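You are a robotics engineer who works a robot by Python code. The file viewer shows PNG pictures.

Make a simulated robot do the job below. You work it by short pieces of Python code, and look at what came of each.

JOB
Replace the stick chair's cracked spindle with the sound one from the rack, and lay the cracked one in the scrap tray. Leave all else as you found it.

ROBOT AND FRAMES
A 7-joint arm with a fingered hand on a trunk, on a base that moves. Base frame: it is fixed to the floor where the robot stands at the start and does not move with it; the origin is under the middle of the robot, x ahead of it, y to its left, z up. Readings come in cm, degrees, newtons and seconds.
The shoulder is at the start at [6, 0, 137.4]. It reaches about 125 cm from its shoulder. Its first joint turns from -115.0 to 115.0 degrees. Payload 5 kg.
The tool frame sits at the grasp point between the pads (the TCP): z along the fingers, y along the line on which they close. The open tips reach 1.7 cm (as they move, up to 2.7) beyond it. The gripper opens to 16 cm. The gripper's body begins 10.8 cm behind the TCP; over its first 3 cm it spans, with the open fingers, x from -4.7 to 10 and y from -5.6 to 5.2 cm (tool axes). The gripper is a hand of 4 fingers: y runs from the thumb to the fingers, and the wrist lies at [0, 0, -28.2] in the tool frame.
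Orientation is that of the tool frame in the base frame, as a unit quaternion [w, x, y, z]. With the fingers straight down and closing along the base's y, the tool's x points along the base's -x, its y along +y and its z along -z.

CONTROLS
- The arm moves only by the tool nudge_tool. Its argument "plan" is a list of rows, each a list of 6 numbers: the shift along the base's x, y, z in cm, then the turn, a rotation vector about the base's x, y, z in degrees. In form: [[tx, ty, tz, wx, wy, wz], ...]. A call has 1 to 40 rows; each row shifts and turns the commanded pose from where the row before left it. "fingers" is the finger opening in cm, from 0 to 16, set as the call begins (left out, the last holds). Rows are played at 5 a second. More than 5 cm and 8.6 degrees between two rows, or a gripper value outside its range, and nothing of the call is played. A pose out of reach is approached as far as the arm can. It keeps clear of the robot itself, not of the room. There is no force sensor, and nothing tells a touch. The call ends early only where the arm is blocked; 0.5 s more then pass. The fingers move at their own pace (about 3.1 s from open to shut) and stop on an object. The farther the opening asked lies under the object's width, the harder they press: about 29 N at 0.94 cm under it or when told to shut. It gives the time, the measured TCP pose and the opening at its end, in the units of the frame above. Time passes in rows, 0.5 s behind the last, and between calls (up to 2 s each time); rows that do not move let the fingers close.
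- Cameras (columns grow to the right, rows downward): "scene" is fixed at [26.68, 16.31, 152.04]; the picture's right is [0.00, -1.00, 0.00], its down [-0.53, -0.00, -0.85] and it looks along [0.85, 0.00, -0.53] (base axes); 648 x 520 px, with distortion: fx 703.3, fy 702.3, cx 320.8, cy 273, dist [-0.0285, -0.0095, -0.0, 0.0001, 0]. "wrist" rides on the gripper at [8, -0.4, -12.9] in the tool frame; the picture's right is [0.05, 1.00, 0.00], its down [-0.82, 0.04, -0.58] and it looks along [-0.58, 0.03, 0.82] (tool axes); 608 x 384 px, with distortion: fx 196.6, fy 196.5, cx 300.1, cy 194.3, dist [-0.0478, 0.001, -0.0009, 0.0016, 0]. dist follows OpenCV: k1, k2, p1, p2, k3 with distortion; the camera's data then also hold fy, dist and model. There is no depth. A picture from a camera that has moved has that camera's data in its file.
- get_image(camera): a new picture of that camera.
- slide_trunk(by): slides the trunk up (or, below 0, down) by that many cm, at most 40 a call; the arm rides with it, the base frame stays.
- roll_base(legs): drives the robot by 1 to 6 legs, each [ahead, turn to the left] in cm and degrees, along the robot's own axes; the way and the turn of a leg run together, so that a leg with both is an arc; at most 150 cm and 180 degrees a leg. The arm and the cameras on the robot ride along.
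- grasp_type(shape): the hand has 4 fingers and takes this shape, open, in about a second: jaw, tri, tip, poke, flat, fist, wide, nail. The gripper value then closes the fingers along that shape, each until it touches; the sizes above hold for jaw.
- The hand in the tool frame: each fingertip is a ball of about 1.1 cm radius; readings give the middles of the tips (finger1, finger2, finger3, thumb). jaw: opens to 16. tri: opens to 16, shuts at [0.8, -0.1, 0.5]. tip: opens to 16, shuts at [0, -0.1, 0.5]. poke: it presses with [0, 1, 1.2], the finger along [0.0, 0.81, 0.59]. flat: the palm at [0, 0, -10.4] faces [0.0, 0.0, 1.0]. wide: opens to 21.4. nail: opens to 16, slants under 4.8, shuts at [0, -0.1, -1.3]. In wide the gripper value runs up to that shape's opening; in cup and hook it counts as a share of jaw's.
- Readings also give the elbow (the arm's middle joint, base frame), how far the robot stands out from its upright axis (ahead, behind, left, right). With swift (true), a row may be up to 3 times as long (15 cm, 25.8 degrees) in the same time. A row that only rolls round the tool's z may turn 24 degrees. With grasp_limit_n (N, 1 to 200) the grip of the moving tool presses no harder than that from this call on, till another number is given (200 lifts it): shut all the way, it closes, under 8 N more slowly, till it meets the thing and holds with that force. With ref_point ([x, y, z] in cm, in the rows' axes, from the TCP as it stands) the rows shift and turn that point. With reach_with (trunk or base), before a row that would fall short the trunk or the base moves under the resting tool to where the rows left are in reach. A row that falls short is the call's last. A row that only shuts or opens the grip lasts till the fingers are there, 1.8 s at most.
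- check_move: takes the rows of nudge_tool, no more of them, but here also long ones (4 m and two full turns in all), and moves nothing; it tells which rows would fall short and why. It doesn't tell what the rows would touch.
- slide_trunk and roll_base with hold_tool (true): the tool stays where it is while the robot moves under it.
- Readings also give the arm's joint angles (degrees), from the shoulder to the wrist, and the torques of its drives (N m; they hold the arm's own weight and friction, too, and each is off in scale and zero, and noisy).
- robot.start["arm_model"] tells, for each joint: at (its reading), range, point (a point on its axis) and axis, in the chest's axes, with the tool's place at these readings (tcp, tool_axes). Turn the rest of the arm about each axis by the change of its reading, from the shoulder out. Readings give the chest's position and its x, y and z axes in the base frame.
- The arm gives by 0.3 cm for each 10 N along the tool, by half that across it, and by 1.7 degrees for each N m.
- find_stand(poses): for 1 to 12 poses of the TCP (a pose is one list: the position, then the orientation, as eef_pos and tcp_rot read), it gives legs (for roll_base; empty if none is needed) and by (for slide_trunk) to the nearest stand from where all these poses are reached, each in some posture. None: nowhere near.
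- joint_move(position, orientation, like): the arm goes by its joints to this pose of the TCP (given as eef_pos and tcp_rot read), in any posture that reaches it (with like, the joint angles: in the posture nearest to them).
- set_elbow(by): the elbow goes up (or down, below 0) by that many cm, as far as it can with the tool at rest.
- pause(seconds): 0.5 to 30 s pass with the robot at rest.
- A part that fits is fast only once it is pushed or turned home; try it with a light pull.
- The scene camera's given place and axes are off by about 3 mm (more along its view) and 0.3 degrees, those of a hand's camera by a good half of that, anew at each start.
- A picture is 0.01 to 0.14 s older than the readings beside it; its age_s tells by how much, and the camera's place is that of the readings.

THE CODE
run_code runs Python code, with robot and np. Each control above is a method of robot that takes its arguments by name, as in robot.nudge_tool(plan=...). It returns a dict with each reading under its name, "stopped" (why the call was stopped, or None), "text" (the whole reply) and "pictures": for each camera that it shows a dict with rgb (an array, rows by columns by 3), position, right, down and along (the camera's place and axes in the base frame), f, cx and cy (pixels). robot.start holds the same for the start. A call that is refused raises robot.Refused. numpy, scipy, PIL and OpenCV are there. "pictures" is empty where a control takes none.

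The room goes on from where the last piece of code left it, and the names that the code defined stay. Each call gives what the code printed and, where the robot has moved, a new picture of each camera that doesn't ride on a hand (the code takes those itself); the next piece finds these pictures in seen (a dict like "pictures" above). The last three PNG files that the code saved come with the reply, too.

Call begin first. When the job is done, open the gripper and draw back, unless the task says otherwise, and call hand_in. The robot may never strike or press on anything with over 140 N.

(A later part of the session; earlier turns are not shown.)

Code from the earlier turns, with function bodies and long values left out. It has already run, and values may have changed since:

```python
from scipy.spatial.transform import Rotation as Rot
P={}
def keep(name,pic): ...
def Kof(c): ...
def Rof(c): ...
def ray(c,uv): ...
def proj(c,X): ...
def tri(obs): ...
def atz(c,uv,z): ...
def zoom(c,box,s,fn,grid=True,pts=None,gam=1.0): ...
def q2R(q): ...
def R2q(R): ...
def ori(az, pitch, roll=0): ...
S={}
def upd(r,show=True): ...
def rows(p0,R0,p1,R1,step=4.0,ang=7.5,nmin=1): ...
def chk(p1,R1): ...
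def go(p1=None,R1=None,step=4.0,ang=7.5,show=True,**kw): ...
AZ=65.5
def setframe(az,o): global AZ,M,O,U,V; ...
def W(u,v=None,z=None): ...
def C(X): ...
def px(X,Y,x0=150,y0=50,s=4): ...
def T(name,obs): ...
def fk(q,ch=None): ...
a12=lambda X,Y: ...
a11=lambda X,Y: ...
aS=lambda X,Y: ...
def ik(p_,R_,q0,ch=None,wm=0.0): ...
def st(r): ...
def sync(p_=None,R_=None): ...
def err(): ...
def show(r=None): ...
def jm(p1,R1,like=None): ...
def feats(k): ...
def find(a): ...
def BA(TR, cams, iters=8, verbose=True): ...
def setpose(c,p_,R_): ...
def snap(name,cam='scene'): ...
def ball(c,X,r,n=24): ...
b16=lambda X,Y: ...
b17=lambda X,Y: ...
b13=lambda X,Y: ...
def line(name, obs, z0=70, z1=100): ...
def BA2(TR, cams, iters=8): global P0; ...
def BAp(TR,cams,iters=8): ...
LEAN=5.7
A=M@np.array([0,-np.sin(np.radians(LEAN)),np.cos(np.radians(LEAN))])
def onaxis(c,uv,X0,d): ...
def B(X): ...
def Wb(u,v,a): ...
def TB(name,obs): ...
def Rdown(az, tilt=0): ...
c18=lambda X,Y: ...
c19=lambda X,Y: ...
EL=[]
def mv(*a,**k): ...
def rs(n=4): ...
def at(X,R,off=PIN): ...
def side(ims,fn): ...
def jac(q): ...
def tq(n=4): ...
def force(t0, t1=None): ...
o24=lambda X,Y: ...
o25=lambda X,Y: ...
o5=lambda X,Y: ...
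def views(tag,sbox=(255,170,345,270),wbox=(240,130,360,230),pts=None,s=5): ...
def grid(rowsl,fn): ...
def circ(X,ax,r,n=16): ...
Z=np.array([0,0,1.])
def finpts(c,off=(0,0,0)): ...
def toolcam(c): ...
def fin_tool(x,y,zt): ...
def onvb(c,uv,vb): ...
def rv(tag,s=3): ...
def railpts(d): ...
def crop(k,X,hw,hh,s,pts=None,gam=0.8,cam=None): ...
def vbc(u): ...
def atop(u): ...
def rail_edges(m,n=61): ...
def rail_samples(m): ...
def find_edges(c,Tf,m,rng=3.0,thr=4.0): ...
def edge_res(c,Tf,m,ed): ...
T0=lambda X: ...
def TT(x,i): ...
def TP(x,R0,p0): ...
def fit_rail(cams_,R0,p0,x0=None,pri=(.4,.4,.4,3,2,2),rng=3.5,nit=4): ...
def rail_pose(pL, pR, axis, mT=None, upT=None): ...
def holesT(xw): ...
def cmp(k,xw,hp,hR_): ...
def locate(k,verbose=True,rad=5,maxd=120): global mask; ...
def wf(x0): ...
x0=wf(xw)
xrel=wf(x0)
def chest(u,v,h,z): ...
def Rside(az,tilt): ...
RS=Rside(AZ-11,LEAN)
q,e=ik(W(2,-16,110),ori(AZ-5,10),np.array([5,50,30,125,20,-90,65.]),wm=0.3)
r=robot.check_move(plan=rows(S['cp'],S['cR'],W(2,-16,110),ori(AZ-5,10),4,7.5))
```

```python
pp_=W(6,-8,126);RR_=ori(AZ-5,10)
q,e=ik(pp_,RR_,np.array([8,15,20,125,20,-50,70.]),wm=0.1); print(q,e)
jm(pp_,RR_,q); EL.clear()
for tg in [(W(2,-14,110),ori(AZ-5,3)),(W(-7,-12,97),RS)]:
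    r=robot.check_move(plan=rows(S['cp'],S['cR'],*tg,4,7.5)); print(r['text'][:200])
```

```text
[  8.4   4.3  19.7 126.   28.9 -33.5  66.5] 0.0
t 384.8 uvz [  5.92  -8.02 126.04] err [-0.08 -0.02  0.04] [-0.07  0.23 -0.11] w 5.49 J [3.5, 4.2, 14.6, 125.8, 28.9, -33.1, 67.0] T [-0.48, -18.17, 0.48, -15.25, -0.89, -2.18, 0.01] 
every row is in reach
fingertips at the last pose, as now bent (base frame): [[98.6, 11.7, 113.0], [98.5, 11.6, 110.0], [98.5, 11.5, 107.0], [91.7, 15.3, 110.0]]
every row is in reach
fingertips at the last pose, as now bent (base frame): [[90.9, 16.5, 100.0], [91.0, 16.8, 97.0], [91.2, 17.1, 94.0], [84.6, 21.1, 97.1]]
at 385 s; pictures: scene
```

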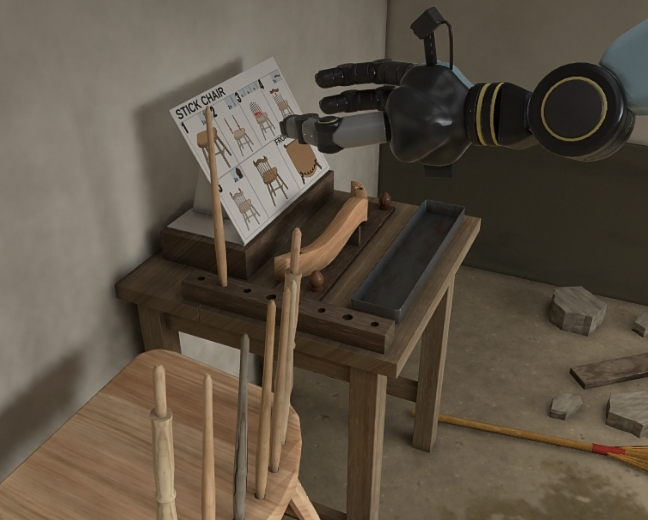

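```python
mv(W(4,-14,110),ori(AZ-5,3),fingers=16)
mv(W(6,-12,101),ori(AZ,-3),wait=3)
snap('w30','wrist')
mv(W(-9,-12,101),ori(AZ-11,-3),wait=2)
snap('w31','wrist')
grid([[zoom('w30',(100,40,480,320),3.2,None)],[zoom('w31',(130,40,510,200),3.2,None)]],'a.png')
zoom('s_bare',(135,215,315,520),4.5,'b.png')
```

```text
t 386.4 uvz [  3.7  -13.68 110.18] err [-0.3   0.32  0.18] [-0.04 -0.21  0.1 ] w 13.8 J [4.3, 20.3, 21.3, 140.6, 21.5, -70.4, 75.7] T [0.17, -24.16, 2.77, -9.1, -0.51, -2.45, 0.21] 
t 387.9 uvz [  5.92 -11.93 101.03] err [-0.08  0.07  0.03] [-0.19  0.03 -0.1 ] w 15.99 J [6.5, 37.4, 16.1, 138.9, 5.1, -89.0, 79.9] T [0.82, -31.2, 1.63, -4.88, -0.56, -2.3, 0.13] 
t 389.5 uvz [ -9.4  -12.38 101.03] err [-0.4  -0.38  0.03] [0.17 0.08 0.04] w 15.99 J [-9.0, 42.9, 27.7, 129.0, 36.8, -95.7, 68.6] T [0.44, -34.24, 5.75, -6.51, -1.04, -2.13, 0.21]
at 390 s; pictures: scene, a.png, b.png
```

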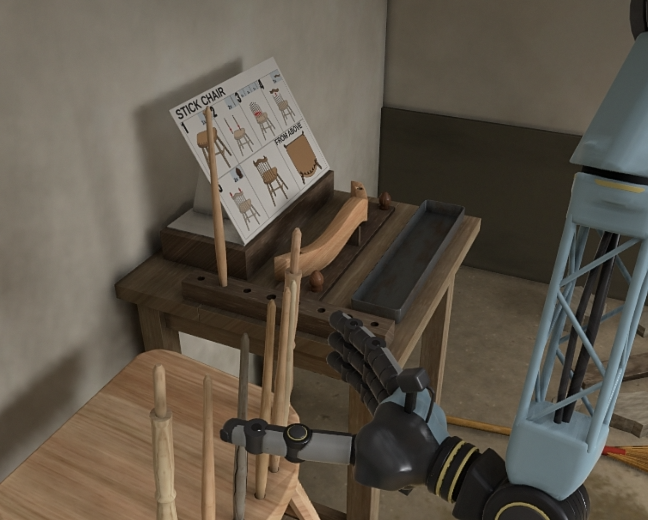

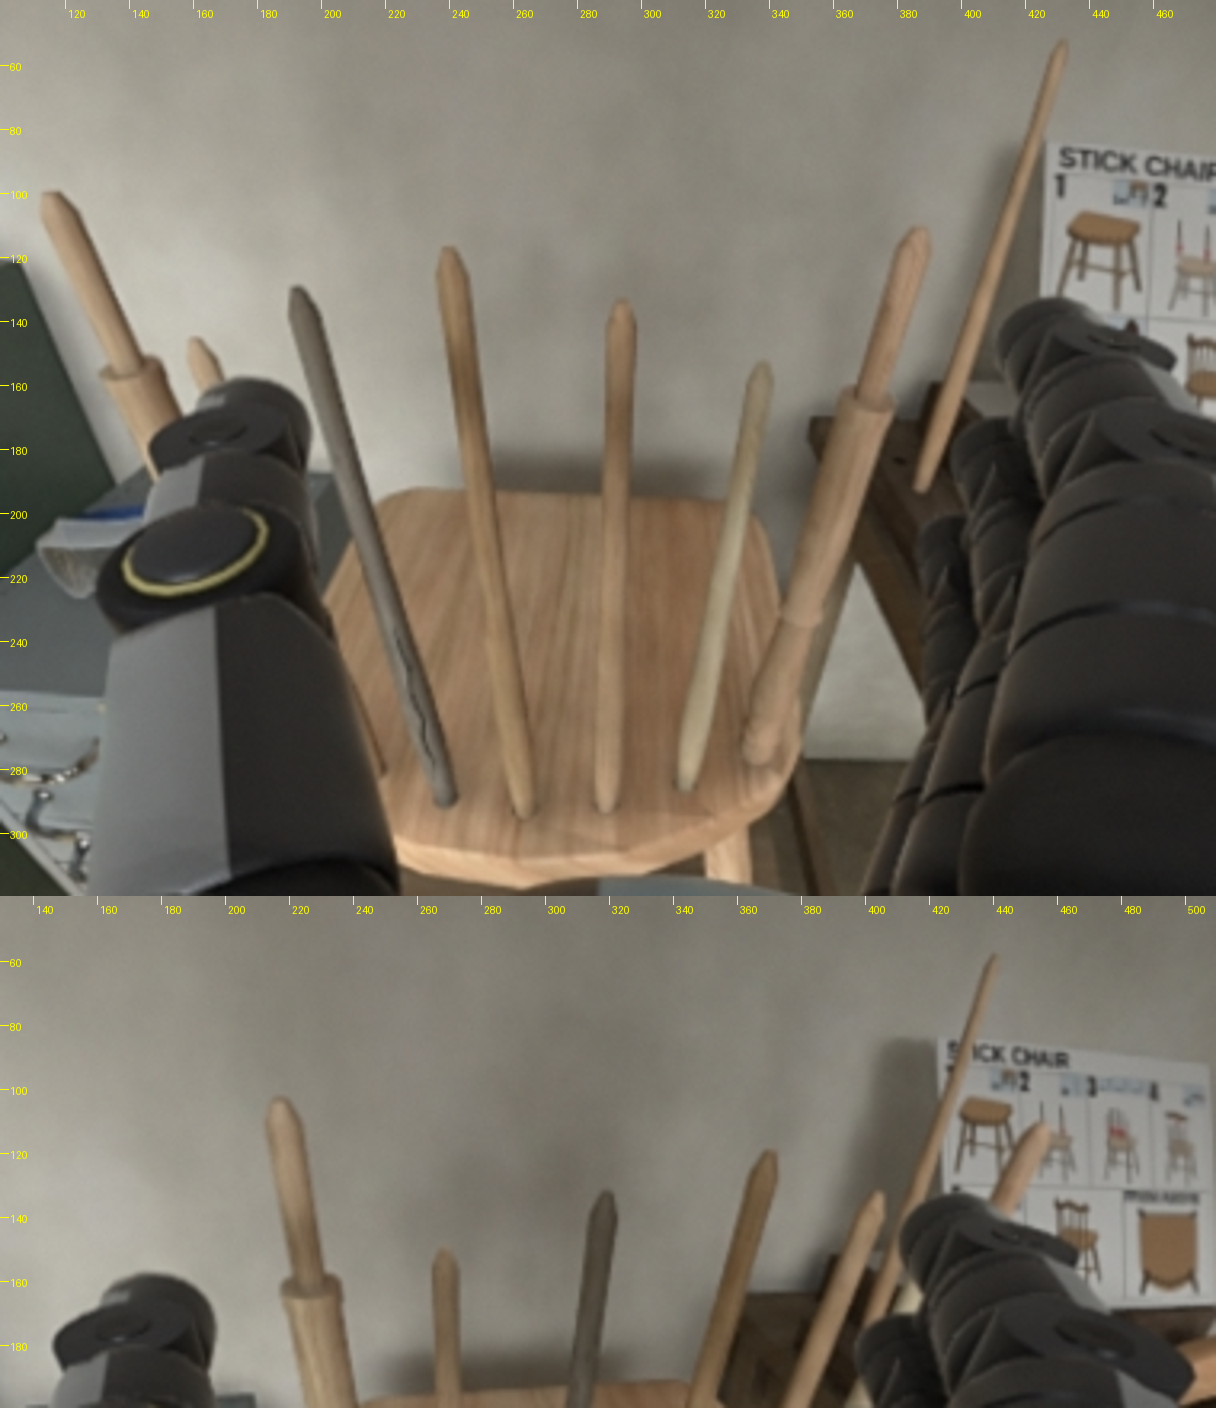

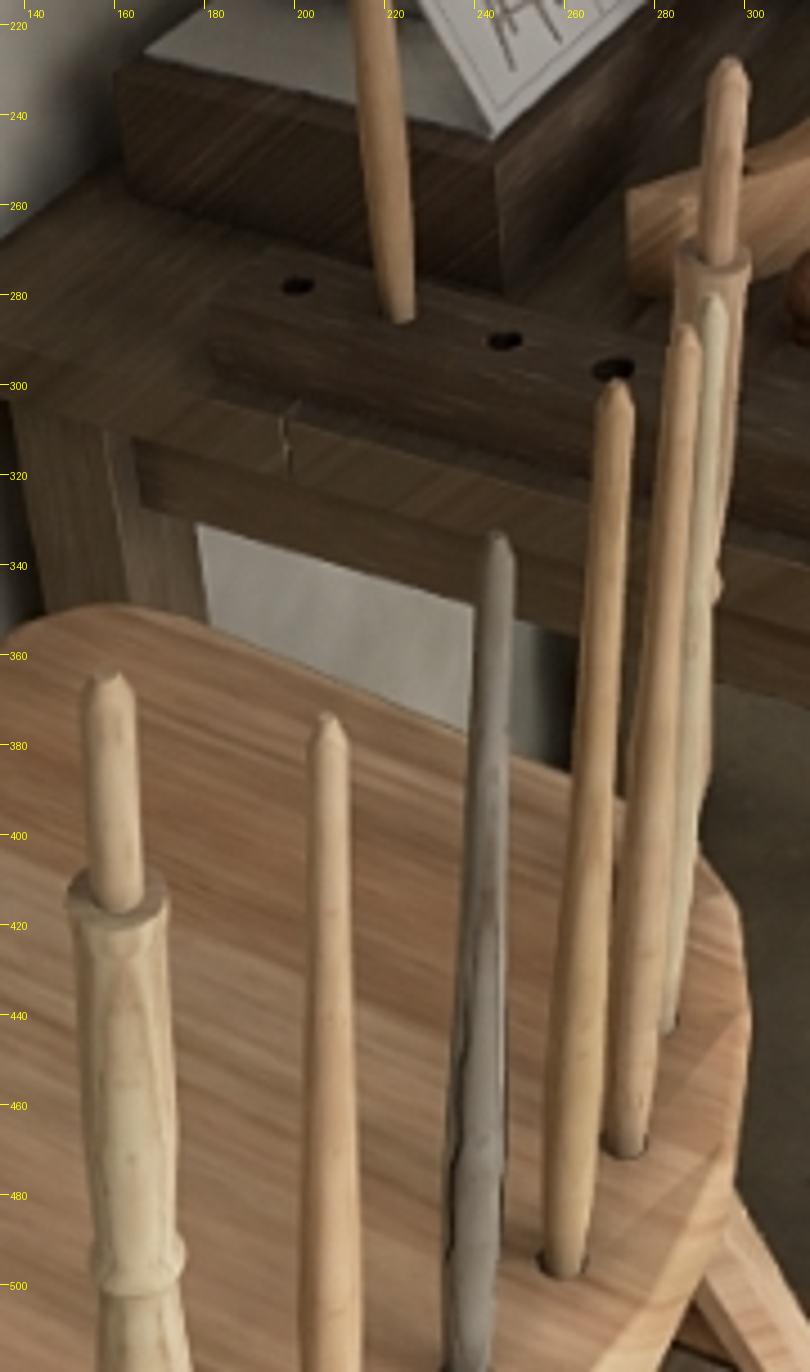

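```python
e30=lambda X,Y:('w30',px(X,Y,100,40,3.2)); e31=lambda X,Y:('w31',px(X,Y-896,130,40,3.2)); eS=lambda X,Y:('s_bare',px(X,Y,135,215,4.5))
for k in ('w30','w31'): locate(k)
tips0={}
tips0['pL']=TB('postL',[e30(52,194),e31(281,1100),eS(108,678)])
tips0['1']=TB('sp1',[e30(197,340),e31(444,1251),eS(327,716)])
tips0['2']=TB('sp2',[e30(297,289),e31(607,1193),eS(497,535)])
tips0['3']=TB('sp3',[e30(449,248),e31(770,1153),eS(616,383)])
tips0['4']=TB('sp4',[e30(622,301),e31(880,1193),eS(686,327)])
tips0['5']=TB('sp5',[e30(764,363),eS(714,297)])
tips0['pR']=TB('postR',[e30(920,230),e31(1043,1123),eS(731,61)])
foot2=TB('foot2',[e30(446,800),a12(560,967),b13(704,940),b16(489,772)]); print(C(foot2))
TB('foot3',[e30(525,812),a12(653,978),eS(564,1263),b13(788,950),b16(520,818)])
TB('foot4',[e30(606,806),a12(749,971),eS(626,1146),b16(563,861)])
spT=T('spare top',[a12(1325,41),a11(1305,31),('s0',px(347,402,150,40,6)),e30(1064,41),e31(995,955)])
spF=T('spare foot',[a11(1173,515),aS(536,380),('w8',px(247,140)),e30(921,488)])
```

```text
w30 198 near 10 [ 0.06  0.08 -0.08 -0.    0.09 -0.04] sd [0.05 0.04 0.1  0.09 0.02 0.03] med 0.15060251330078245
w31 136 near 4 [ 0.14  0.31  0.19 -0.09  0.03 -0.07] sd [0.07 0.06 0.14 0.1  0.04 0.04] med 0.1856759145318989
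postL [-16.55  -0.16  -2.47] [[-0.1, 0.4], [-0.1, -0.0], [-0.1, -0.5]]
sp1 [-11.01  -2.64  -7.14] [[0.1, 0.3], [0.4, -1.0], [0.0, 0.9]]
sp2 [-5.48 -4.35 -4.3 ] [[0.4, 0.4], [-0.3, -0.7], [0.3, 0.3]]
sp3 [-0.   -4.87 -2.63] [[0.5, 0.8], [-0.6, -1.0], [0.5, 0.1]]
sp4 [ 5.43 -4.35 -4.26] [[0.4, 0.6], [-1.0, -0.5], [0.7, -0.2]]
sp5 [10.89 -2.61 -7.11] [[-0.3, 0.4], [0.0, -0.5]]
postR [16.55 -0.09 -2.42] [[0.3, 0.2], [-0.7, -0.2], [0.5, -0.0]]
foot2 [ -5.49  -4.71 -39.36] [[0.0, -0.0], [-0.3, -0.3], [0.2, 0.5], [0.2, -0.1]]
[-5.49 -0.78 67.62]
foot3 [ -0.02  -5.03 -39.66] [[0.2, -0.7], [0.3, -0.3], [1.2, -0.0], [-0.8, 0.1], [-0.1, 0.1]]
foot4 [  5.38  -4.44 -39.74] [[-0.2, -0.4], [-0.3, -0.4], [0.7, 0.1], [-0.0, 0.4]]
spare top [ 33.9   25.33 113.67] [[0.0, -0.2], [0.1, -1.1], [0.1, -0.0], [-0.3, 1.1], [0.1, 0.1]]
spare foot [33.96 25.16 78.32] [[-0.6, -0.1], [0.7, -0.4], [0.4, -0.9], [-0.1, 0.5]]
at 390 s; pictures: none, as the robot has not moved
```

```python
G2=Wb(-5.49,-4.45,-20)
zS=RS[:,2]
mv(at(G2-9*zS,RS),RS,fingers=3.6,wait=14)
for d in (7.5,6,5): mv(at(G2-d*zS,RS),RS,wait=1)
rs(4)
mv(at(G2-3.5*zS,RS),RS,wait=2)
c=snap('w32','wrist')
ax2=[Wb(-5.49,-4.45,a) for a in np.arange(-39.6,-4,2.5)]
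zoom(c,(200,20,400,320),4,'a.png',gam=0.8,pts=ax2)
```

```text
t 393.2 uvz [ -7.64 -11.95  86.22] err [-0.44 -0.21  0.24] [-0.08 -0.18 -0.11] w 3.68 J [-11.5, 62.1, 20.8, 122.6, 29.5, -107.5, 76.4] T [0.57, -37.31, 4.52, -2.88, -0.75, -2.39, -0.02] 
t 393.9 uvz [ -7.06 -10.49  86.13] err [-0.14 -0.21  0.  ] [-0.08 -0.18 -0.11] w 3.68 J [-10.9, 62.0, 20.2, 121.1, 28.6, -105.9, 76.0] T [1.09, -38.23, 4.52, -3.48, -0.63, -2.22, 0.06] 
t 394.8 uvz [-6.88 -8.93 86.24] err [-0.25 -0.12 -0.03] [-0.08 -0.18 -0.11] w 3.68 J [-10.4, 61.8, 19.9, 119.7, 27.9, -104.0, 75.4] T [0.79, -38.98, 4.68, -3.98, -0.95, -2.21, 0.12] 
t 395.3 uvz [-6.84 -7.82 86.35] err [-0.4   0.01 -0.02] [ 0.05 -0.28 -0.26] w 3.68 J [-10.2, 61.7, 19.6, 118.6, 27.4, -102.9, 75.0] T [0.15, -39.15, 5.9, -3.03, -1.03, -2.31, 0.18] 
rs [-0.31 -0.13  0.05] [-0.05 -0.21 -0.15]
t 396.0 uvz [-6.06 -6.14 86.6 ] err [0.1  0.23 0.08] [0.23 0.19 0.12] w 3.68 J [-10.1, 61.5, 18.2, 117.0, 26.6, -100.8, 75.8] T [-0.16, -41.14, 5.0, -4.35, -0.63, -2.25, 0.15]
at 396 s; pictures: scene, a.png
```

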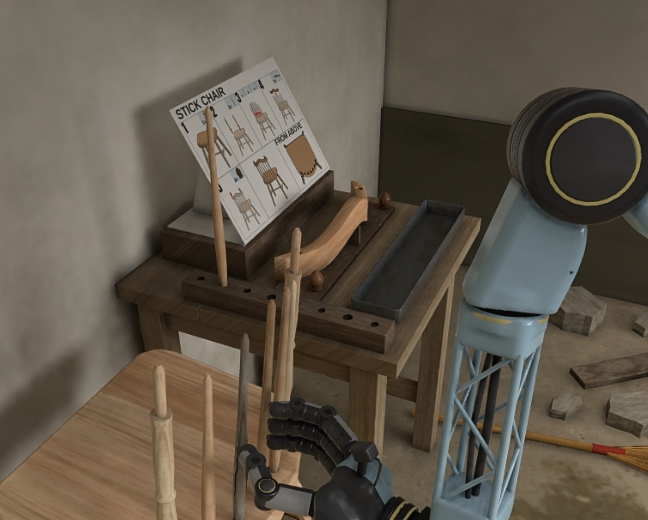

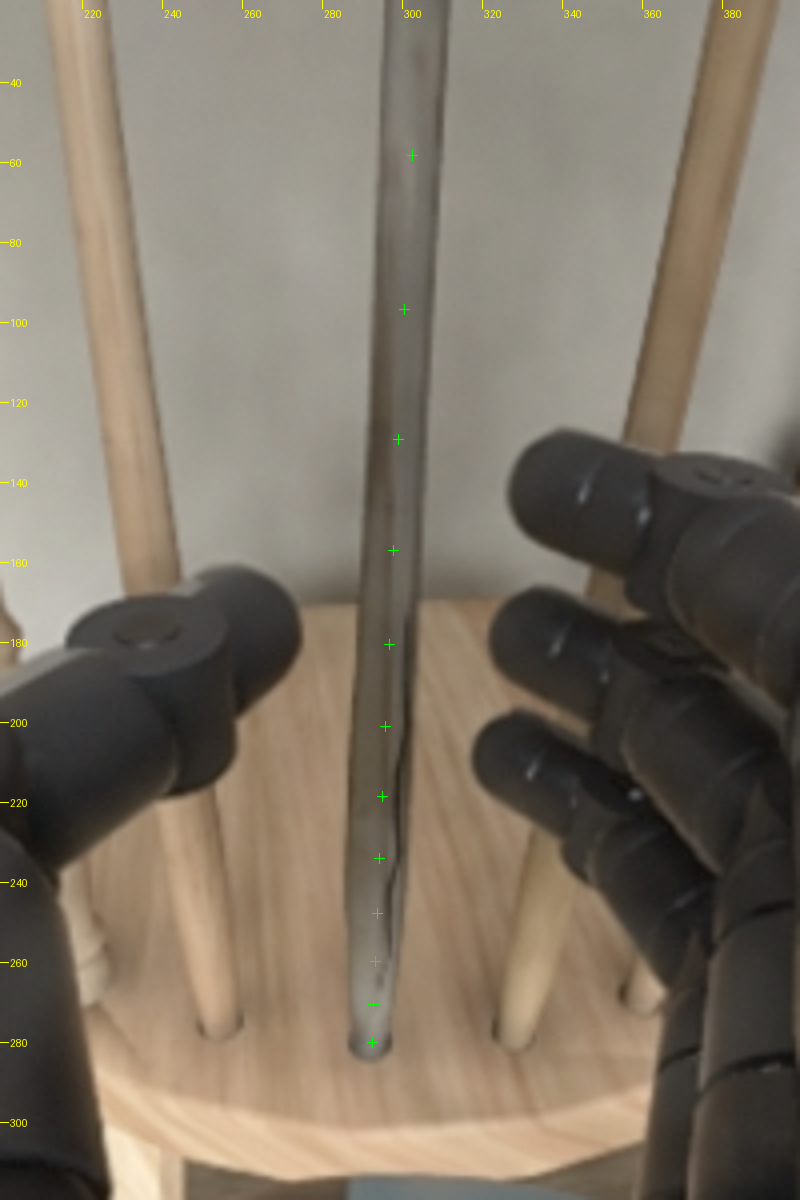

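```python
mv(at(G2-1.5*zS,RS),RS,step=1,wait=1)
mv(at(G2,RS),RS,step=0.7,wait=2)
c=snap('w33','wrist'); locate('w33'); s_=snap('s_sp0')
tp=S['cp']+np.array(S['r']['fingertips'])@S['cR'].T
side([zoom(toolcam(c),(230,80,370,320),4,None,gam=0.8,pts=[[x,-0.1,0.5] for x in (6,3,0,-3,-8,-19.6)]),zoom(s_,(180,370,320,520),6,None,gam=0.8,pts=ball(s_,tp[3],1.25,12)+ball(s_,tp[0],1.05,12)+[G2])],'a.png')
```

```text
t 397.0 uvz [-5.52 -4.39 86.57] err [ 0.26  0.02 -0.14] [0.11 0.17 0.16] w 3.68 J [-9.4, 61.4, 17.7, 115.2, 25.7, -98.7, 75.3] T [0.43, -40.02, 4.8, -4.76, -0.94, -2.46, 0.19] 
t 398.0 uvz [-5.31 -2.92 86.78] err [ 0.18  0.03 -0.08] [-0.    0.16  0.12] w 3.68 J [-9.1, 61.4, 17.5, 113.7, 25.2, -97.1, 74.9] T [-0.15, -41.62, 5.16, -4.32, -0.84, -2.19, 0.21] 
w33 80 near 5 [ 0.04 -0.03 -0.09  0.07 -0.04  0.05] sd [0.1  0.08 0.12 0.11 0.05 0.06] med 0.19783663037088672
at 398 s; pictures: scene, a.png
```

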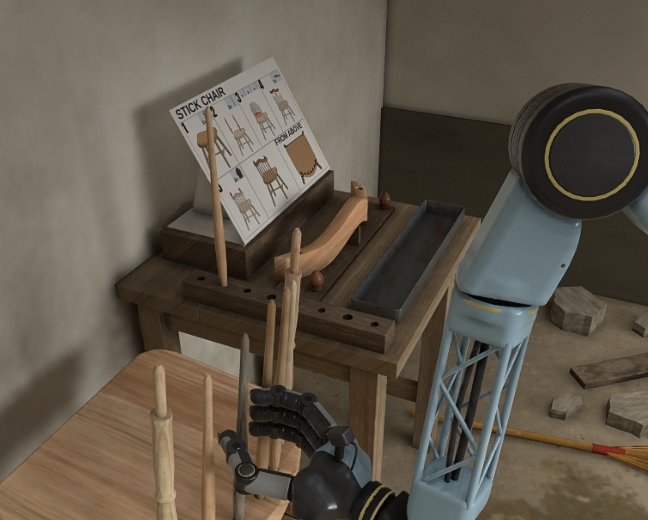

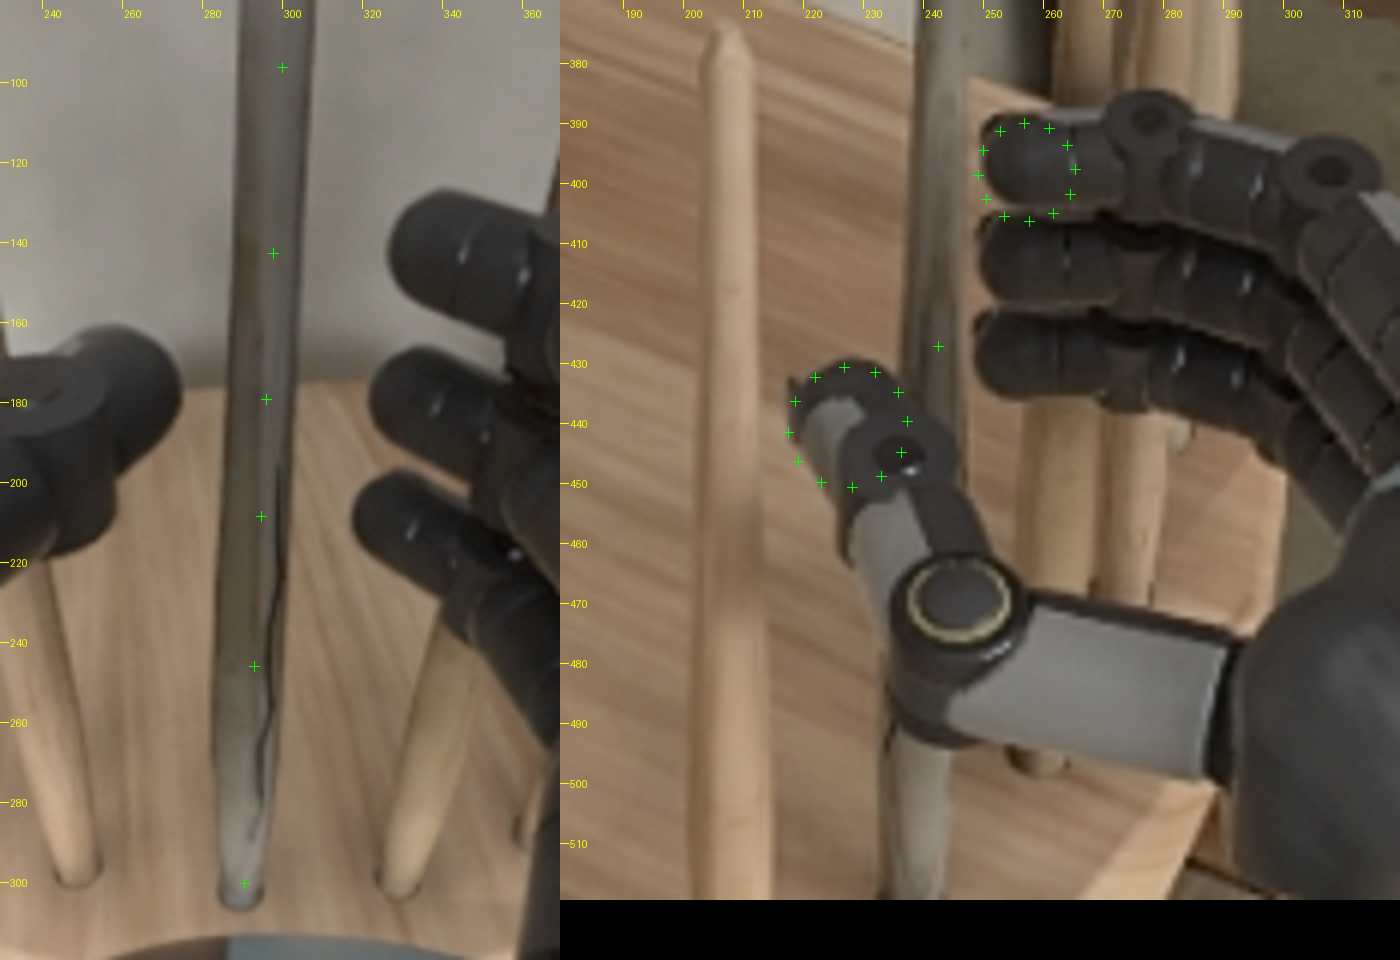

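```python
mv(S['cp']-0.12*RS[:,1],wait=1)
t0=tq(4)
mv(fingers=0,grasp_limit_n=18,wait=12); print(S['r']['fingertips'],force(t0,tq(3)))
g2=S['cp'].copy()
def sv(tag): return [zoom(snap('s_'+tag),(170,290,320,520),3,None,gam=0.8),zoom(snap('w_'+tag,'wrist'),(230,80,370,320),2.9,None,gam=0.8)]
ims=sv('c0')
for d in (0.3,0.6,1.0):
    mv(g2+d*A,step=0.15,wait=1); f=force(t0,tq(3)); print(d,f)
    if np.abs(f).max()>20: break
ims+=sv('c1'); side(ims,'a.png')
```

```text
t 398.5 uvz [-5.33 -2.91 86.8 ] err [ 0.27  0.02 -0.06] [0.11 0.18 0.01] w 3.68 J [-9.1, 61.4, 17.5, 113.5, 25.2, -97.0, 74.8] T [0.59, -39.72, 5.31, -5.9, -0.67, -2.26, 0.21] 
t 403.5 uvz [-5.32 -2.93 86.8 ] err [ 0.28 -0.   -0.06] [-0.    0.16  0.12] w 1.26 J [-9.1, 61.4, 17.5, 113.6, 25.2, -97.0, 74.8] T [-0.16, -39.88, 4.3, -5.98, -0.96, -2.57, 0.24] 
[[3.06, 1.54, 0.6], [0.09, 1.46, 0.54], [-2.99, 1.58, 0.65], [0.06, -1.64, 0.24]] [-0.4 -0.5 -0. ]
t 405.1 uvz [-5.48 -2.98 87.17] err [ 0.13 -0.02  0.01] [-0.    0.16  0.12] w 1.26 J [-9.1, 61.1, 17.6, 113.7, 25.3, -96.8, 74.6] T [0.45, -42.63, 4.63, -6.13, -0.91, -2.37, 0.24] 
0.3 [-0.3  0.   0.3]
t 406.9 uvz [-5.5  -2.92 87.29] err [ 0.1   0.06 -0.17] [0.11 0.17 0.16] w 1.24 J [-9.0, 60.8, 17.6, 113.8, 25.4, -96.7, 74.6] T [-0.09, -42.5, 4.96, -6.16, -0.89, -2.32, 0.18] 
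0.6 [-0.4 -0.9  0. ]
t 408.7 uvz [-5.35 -2.95 87.86] err [0.26 0.08 0.01] [0.01 0.05 0.01] w 1.29 J [-8.9, 60.2, 17.7, 114.2, 25.5, -96.6, 74.4] T [0.38, -41.58, 3.95, -5.03, -0.75, -2.25, 0.23] 
1.0 [-0.6 -0.6  0.2]
at 410 s; pictures: scene, a.png
```

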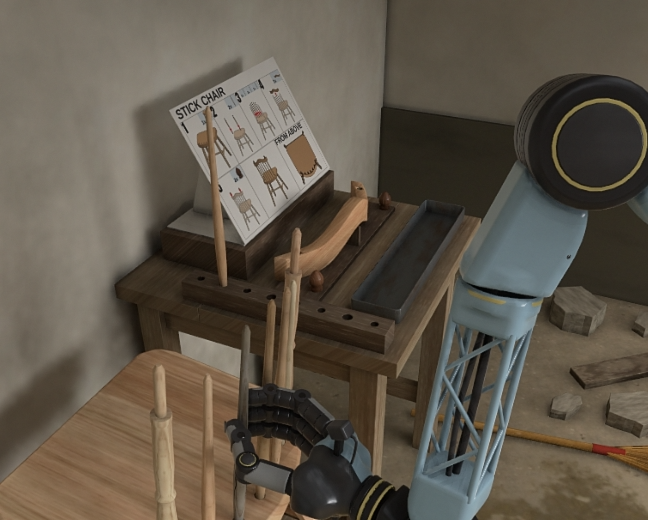

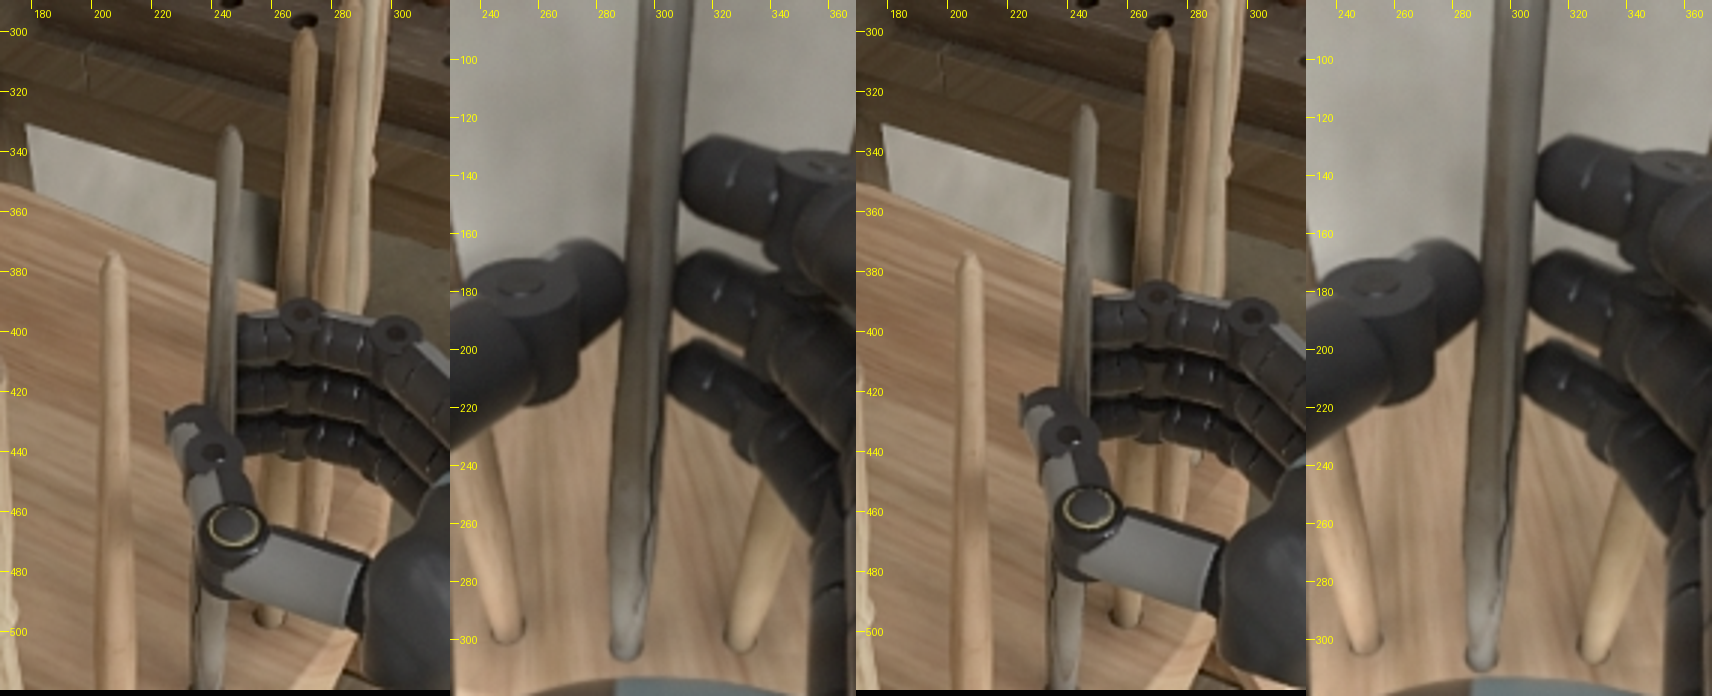

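```python
for d in (2.5,4,6.5):
    mv(g2+d*A,step=0.4,wait=1); f=force(t0,tq(2)); print(d,f)
    assert np.abs(f).max()<10 and S['r']['width']>1.0
ims=[zoom(snap('s_c2'),(170,250,320,520),3,None,gam=0.8),zoom(snap('w_c2','wrist'),(230,50,370,320),3,None,gam=0.8)]
mv(g2+9*A,step=1)
mv(S['cp']-8*zS,step=1.5,wait=2)
ims+=[zoom(snap('s_c3'),(200,250,350,520),3,None,gam=0.8),zoom(snap('w_c3','wrist'),(230,50,370,320),3,None,gam=0.8)]
side(ims,'a.png')
```

```text
t 410.7 uvz [-5.41 -2.97 89.18] err [ 0.19  0.21 -0.17] [0.01 0.05 0.01] w 1.28 J [-8.7, 58.7, 18.1, 115.0, 25.8, -96.0, 74.0] T [0.98, -40.07, 4.38, -4.88, -0.9, -2.49, 0.19] 
2.5 [-0.2  2.9  0.4]
t 412.4 uvz [-5.31 -3.31 90.71] err [ 0.29  0.02 -0.13] [0.16 0.24 0.09] w 1.28 J [-8.4, 56.9, 18.5, 116.2, 26.1, -95.5, 73.7] T [0.93, -39.62, 6.33, -6.07, -0.93, -2.33, 0.19] 
4 [-0.1 -0.9 -0.2]
t 414.7 uvz [-5.56 -3.47 93.27] err [ 0.05  0.11 -0.06] [0.16 0.24 0.09] w 1.28 J [-8.1, 54.1, 19.3, 117.7, 26.9, -94.4, 72.9] T [1.33, -39.72, 5.26, -4.6, -0.78, -2.41, 0.11] 
6.5 [-0.5 -0.9 -0.2]
t 416.4 uvz [-5.48 -3.74 95.85] err [0.13 0.08 0.04] [ 0.04  0.23 -0.02] w 1.28 J [-7.6, 51.0, 20.0, 119.0, 27.7, -92.9, 72.1] T [0.47, -38.71, 5.19, -6.35, -0.78, -2.36, 0.23] 
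t 418.0 uvz [ -7.02 -11.47  94.74] err [ 0.11  0.16 -0.29] [0.11 0.18 0.01] w 1.28 J [-10.0, 51.2, 22.3, 127.1, 31.5, -101.8, 74.6] T [-0.52, -35.4, 4.32, -5.39, -0.89, -2.49, 0.03]
at 418 s; pictures: scene, a.png
```

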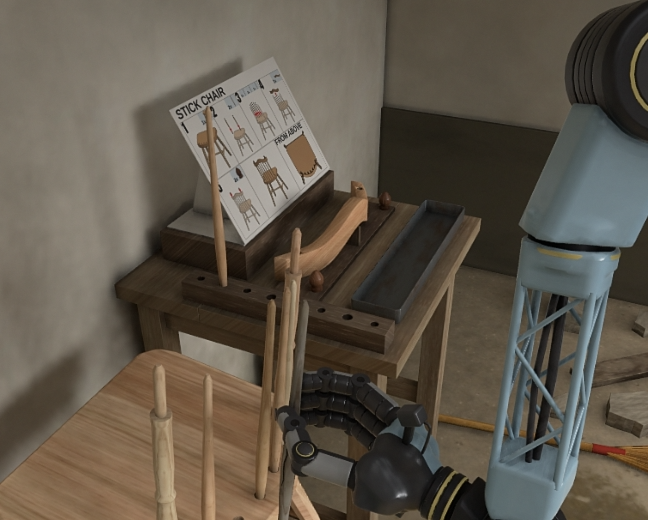

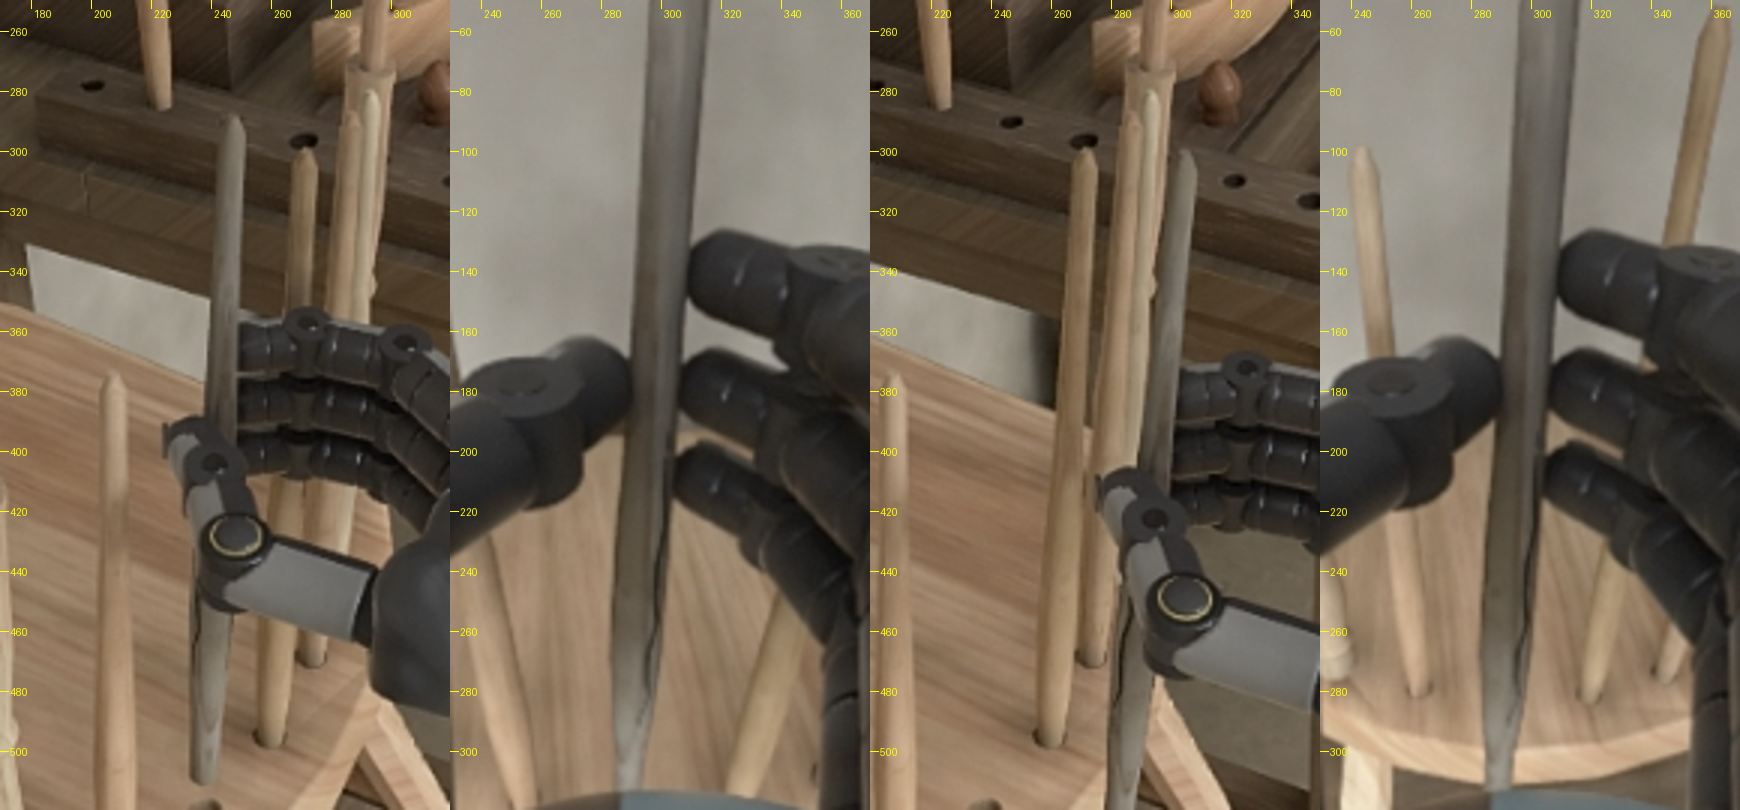

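```python
print('foot',onaxis('s_c2',(237.3,509),Wb(-5.49,-4.45,6.5),A),'tip',onaxis('s_c2',(247.3,288.5),Wb(-5.49,-4.45,6.5),A))
mv(W(-5,-14,112),ori(AZ-5,0),step=2.5)
assert S['r']['width']>1.0
RTr=Rdown(AZ+90)
for tg in [(W(25,-13,116),ori(AZ,10)),]:
    mv(*tg,step=3)
r=robot.check_move(plan=rows(S['cp'],S['cR'],W(52,-9,112),ori(AZ,45),3,6)+rows(W(52,-9,112),ori(AZ,45),W(58,-6,104),RTr,3,6)); print(r['text'][:300])
```

```text
foot (np.float64(-43.45), np.float64(0.36)) tip (np.float64(-4.21), np.float64(0.03))
t 419.9 uvz [ -4.84 -13.89 111.91] err [ 0.16  0.11 -0.09] [-0.24  0.37  0.02] w 1.28 J [-1.5, 22.5, 27.7, 137.0, 32.2, -75.6, 69.6] T [0.0, -25.96, 3.42, -9.99, -1.07, -2.61, 0.23] 
t 422.5 uvz [ 25.27 -13.15 115.73] err [ 0.27 -0.15 -0.27] [0.03 0.24 0.21] w 1.28 J [30.8, 10.0, 13.2, 135.5, -25.4, -47.0, 102.5] T [0.15, -22.05, 1.66, -14.06, 0.14, -2.25, 0.16] 
would fall short: row 9, 10 (row 9: joint 7 at its end (1 is at the shoulder); short by 1.0 cm and 2.0 degrees; another posture of the arm reaches the last pose; with reach_with the robot looks for a place from which the rows are in reach)
fingertips at the last pose, as now bent (base frame): [[147
at 422 s; pictures: scene
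```

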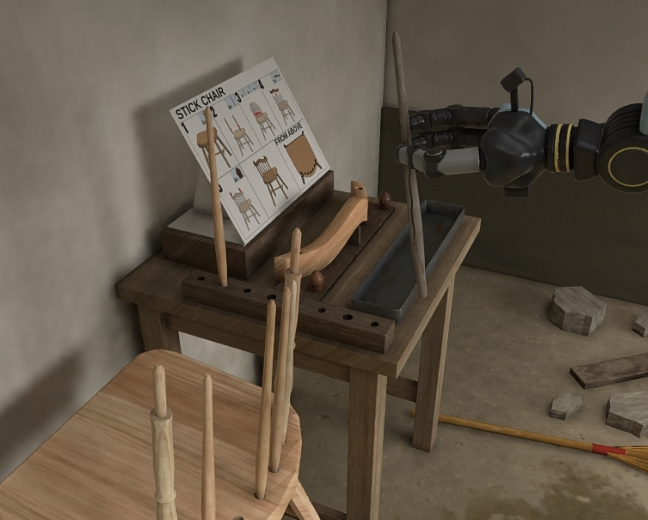

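```python
snap('s_c4'); snap('w_c4','wrist')
way=[(W(46,-10,114),ori(AZ-25,15)),(W(48,-9,108),ori(AZ-27,90)),(W(52,-8,104),Rdown(AZ+30)),(W(58,-6,98),RTr)]
pl=[];a=(S['cp'],S['cR'])
for b in way: pl+=rows(*a,*b,5,12); a=b
print(len(pl)); r=robot.check_move(plan=pl); print(r['text'][:300])
```

```text
23
would fall short: row 8, 9, 10, 11, 12, 13, 14, 15, 16, 17, 18, 19, 20, 21, 22, 23 (row 8: the arm would meet the robot's body; short by 0.8 cm and 9.0 degrees; another posture of the arm reaches the last pose; with reach_with the robot looks for a place from which the rows are in reach)
fingertips
at 422 s; pictures: scene
```

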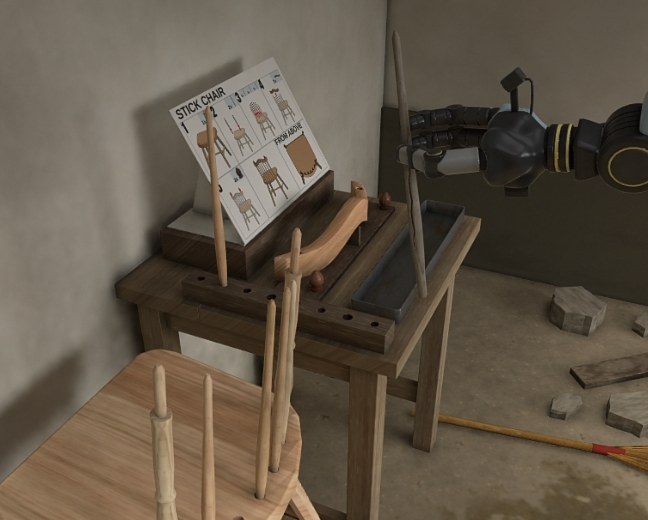

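```python
mv(W(46,-10,114),ori(AZ-25,15),step=3)
for daz in (-40,-33,-25,-18,-10):
    r=robot.check_move(plan=rows(S['cp'],S['cR'],S['cp'],ori(AZ+daz,25),5,7)+rows(S['cp'],ori(AZ+daz,25),W(48,-9,108),ori(AZ+daz,90),5,7)+rows(W(48,-9,108),ori(AZ+daz,90),W(58,-6,98),RTr,5,8)); print(daz,r['text'][:150])
```

```text
t 424.6 uvz [ 46.2   -9.88 113.51] err [ 0.2   0.12 -0.49] [0.18 0.17 0.36] w 1.27 J [28.2, 17.9, 2.5, 122.6, -2.9, -35.5, 91.3] T [-0.22, -27.06, 0.26, -13.94, -0.29, -2.44, 0.09] 
-40 every row is in reach
fingertips at the last pose, as now bent (base frame): [[147.3, -0.7, 97.2], [150.0, -1.9, 97.3], [152.7, -3.2, 97.2], [148.6, -
-33 every row is in reach
fingertips at the last pose, as now bent (base frame): [[147.3, -0.6, 97.3], [150.0, -1.8, 97.4], [152.8, -3.1, 97.3], [148.6, -
-25 would fall short: row 5, 6, 7, 8, 9, 10, 11, 12, 24, 25, 26, 27 (row 5: the arm would meet the robot's body; short by 0.7 cm and 6.0 degrees; another 
-18 would fall short: row 5, 6, 7, 8, 9, 10, 11, 12, 22, 25, 26 (row 5: joint 7 at its end (1 is at the shoulder); short by 0.6 cm and 7.0 degrees; anothe
-10 would fall short: row 6, 7, 8, 9, 10, 11, 12, 13, 23, 24, 25, 26 (row 6: joint 7 at its end (1 is at the shoulder); short by 0.6 cm and 6.0 degrees; a
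at 425 s; pictures: scene
```

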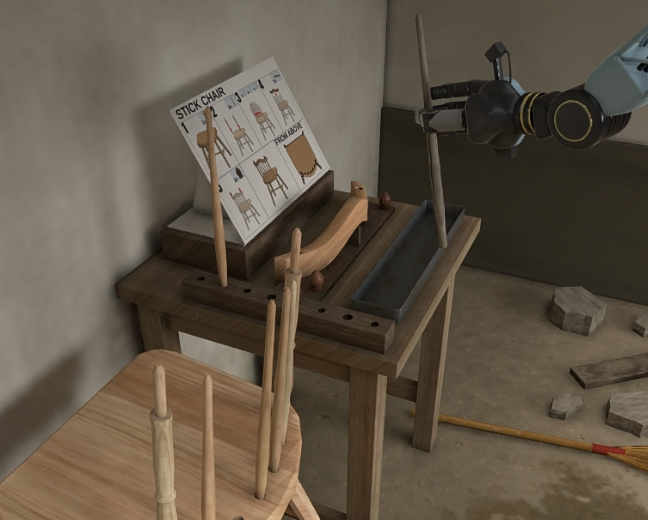

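```python
mv(None,ori(AZ-33,25),ang=6)
mv(W(48,-9,108),ori(AZ-33,90),ang=6); assert S['r']['width']>1.0
mv(W(58,-6,98),RTr,ang=7); assert S['r']['width']>1.0
mv(W(60,-3.3,88),RTr,step=2,wait=2)
c=snap('w34','wrist'); snap('s_c5')
side([zoom(c,(200,0,420,320),3,None,gam=0.7),zoom('s_c5',(330,150,490,330),5,None,gam=0.7)],'a.png')
```

```text
t 425.7 uvz [ 46.11  -9.84 113.62] err [ 0.11  0.16 -0.38] [-0.06  0.16 -0.13] w 1.27 J [16.3, 15.8, -6.7, 118.1, 23.6, -19.8, 73.5] T [-0.66, -27.55, -0.1, -16.02, -0.46, -2.33, 0.22] 
t 428.7 uvz [ 48.13  -8.92 107.88] err [ 0.13  0.08 -0.12] [ 0.16 -0.01  0.02] w 1.27 J [4.6, 45.6, -42.8, 64.5, 29.6, 80.0, 79.3] T [0.88, -42.6, -5.86, -13.93, 0.02, -0.28, 0.26] 
t 432.8 uvz [58.2  -5.75 97.78] err [ 0.2   0.25 -0.22] [-0.05  0.22 -0.32] w 1.27 J [25.0, 54.6, -14.8, 50.7, 12.6, 76.2, -37.4] T [0.31, -49.33, -2.57, -14.31, -0.15, -0.24, 0.26] 
t 434.7 uvz [59.92 -3.17 87.7 ] err [-0.08  0.13 -0.3 ] [-0.   -0.   -0.32] w 1.27 J [26.2, 63.9, -13.7, 44.7, 12.9, 72.4, -36.7] T [0.37, -52.67, -1.41, -14.91, -0.17, -0.44, 0.27]
at 435 s; pictures: scene, a.png
```

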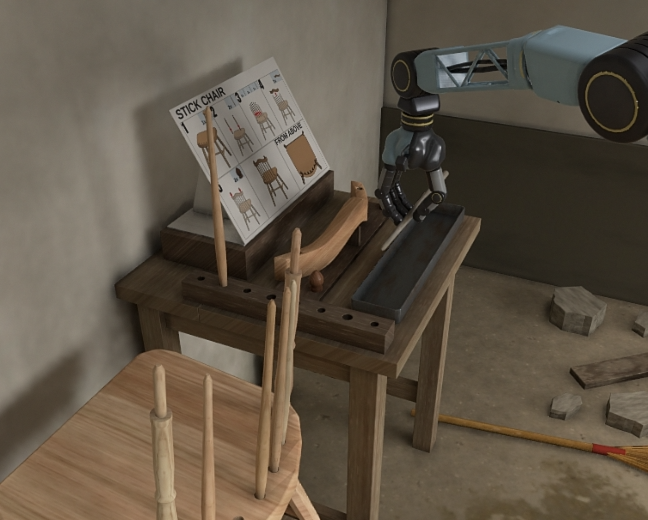

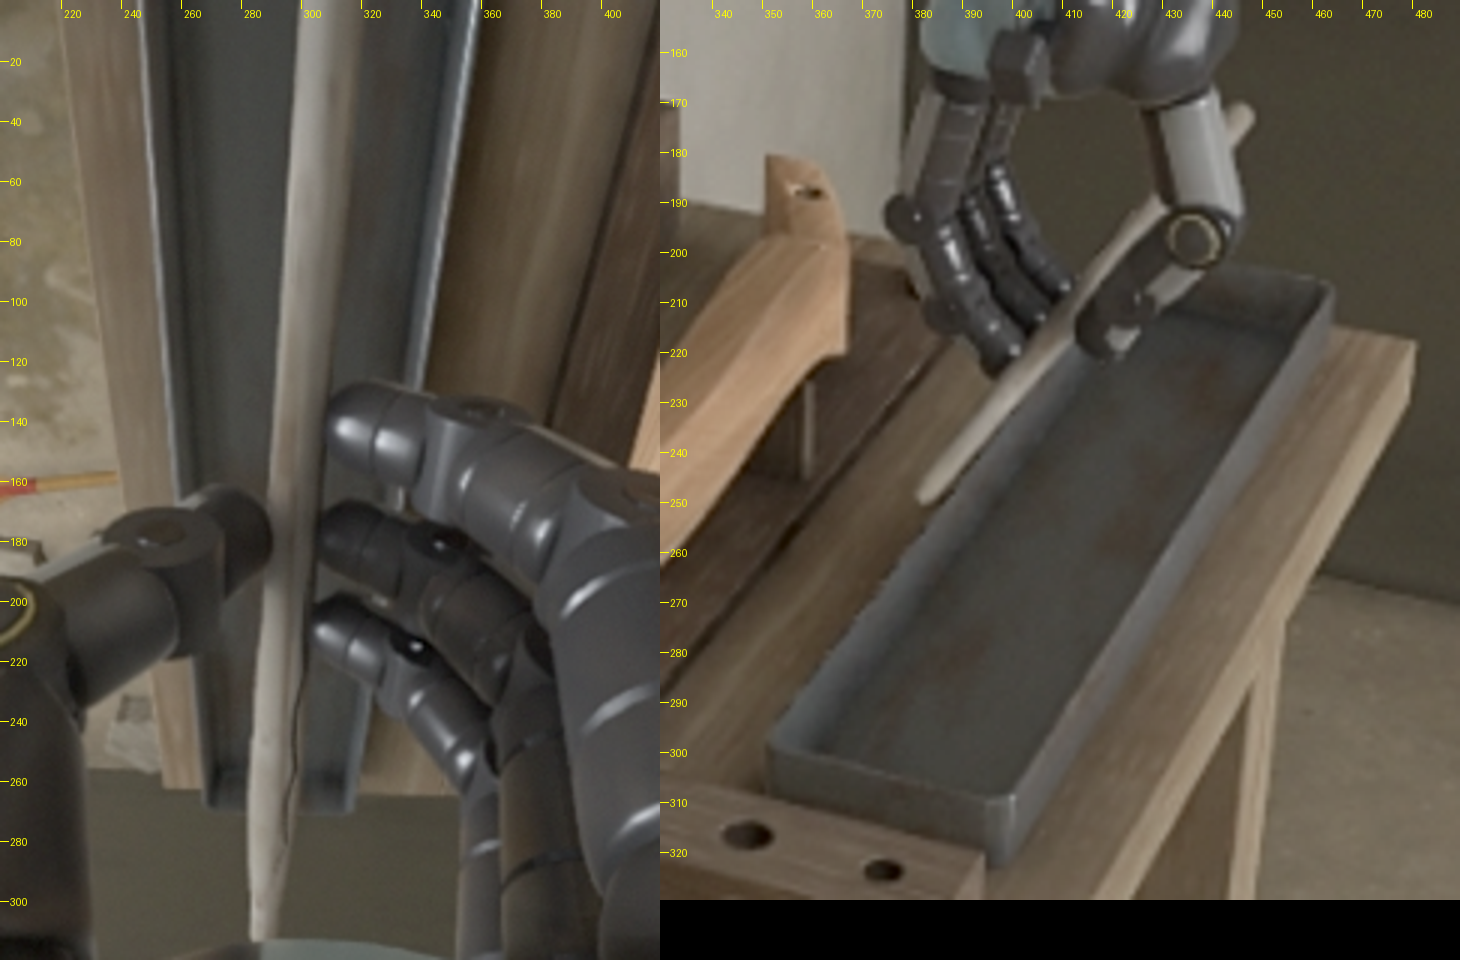

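```python
def onv(c,uv,v):
    o,r=ray(c,uv); return C(o+r*((W(0,v,0)-o)@V)/(r@V))
X0=S['p']+S['R']@np.array([0,0,0.5])
print('tip',onaxis('s_c5',(382,249),X0,U),'foot',onaxis('s_c5',(447,172),X0,U),onv('s_c5',(382,249),-3.2),onv('s_c5',(447,172),-3.3))
for uv in [(253.3,100),(343.5,100),(247,20),(355,20),(268,270),(317,270.5)]: print(C(atz('w34',uv,77.6)))
print(onaxis('s_c5',(398.5,322),W(40.6,-8.2,0),Z),onaxis('s_c5',(399,309),W(40.6,-8.2,0),Z))
```

```text
tip (np.float64(-15.38), np.float64(0.29)) foot (np.float64(24.31), np.float64(0.72)) [43.7  -3.2  87.86] [86.26 -3.3  85.94]
[55.93 -8.1  77.6 ]
[55.52  1.54 77.6 ]
[49.18 -8.16 77.6 ]
[48.77  1.49 77.6 ]
[86.93 -8.09 77.6 ]
[86.62  1.67 77.6 ]
(np.float64(74.99), np.float64(0.04)) (np.float64(77.93), np.float64(0.04))
at 435 s; pictures: none, as the robot has not moved
```

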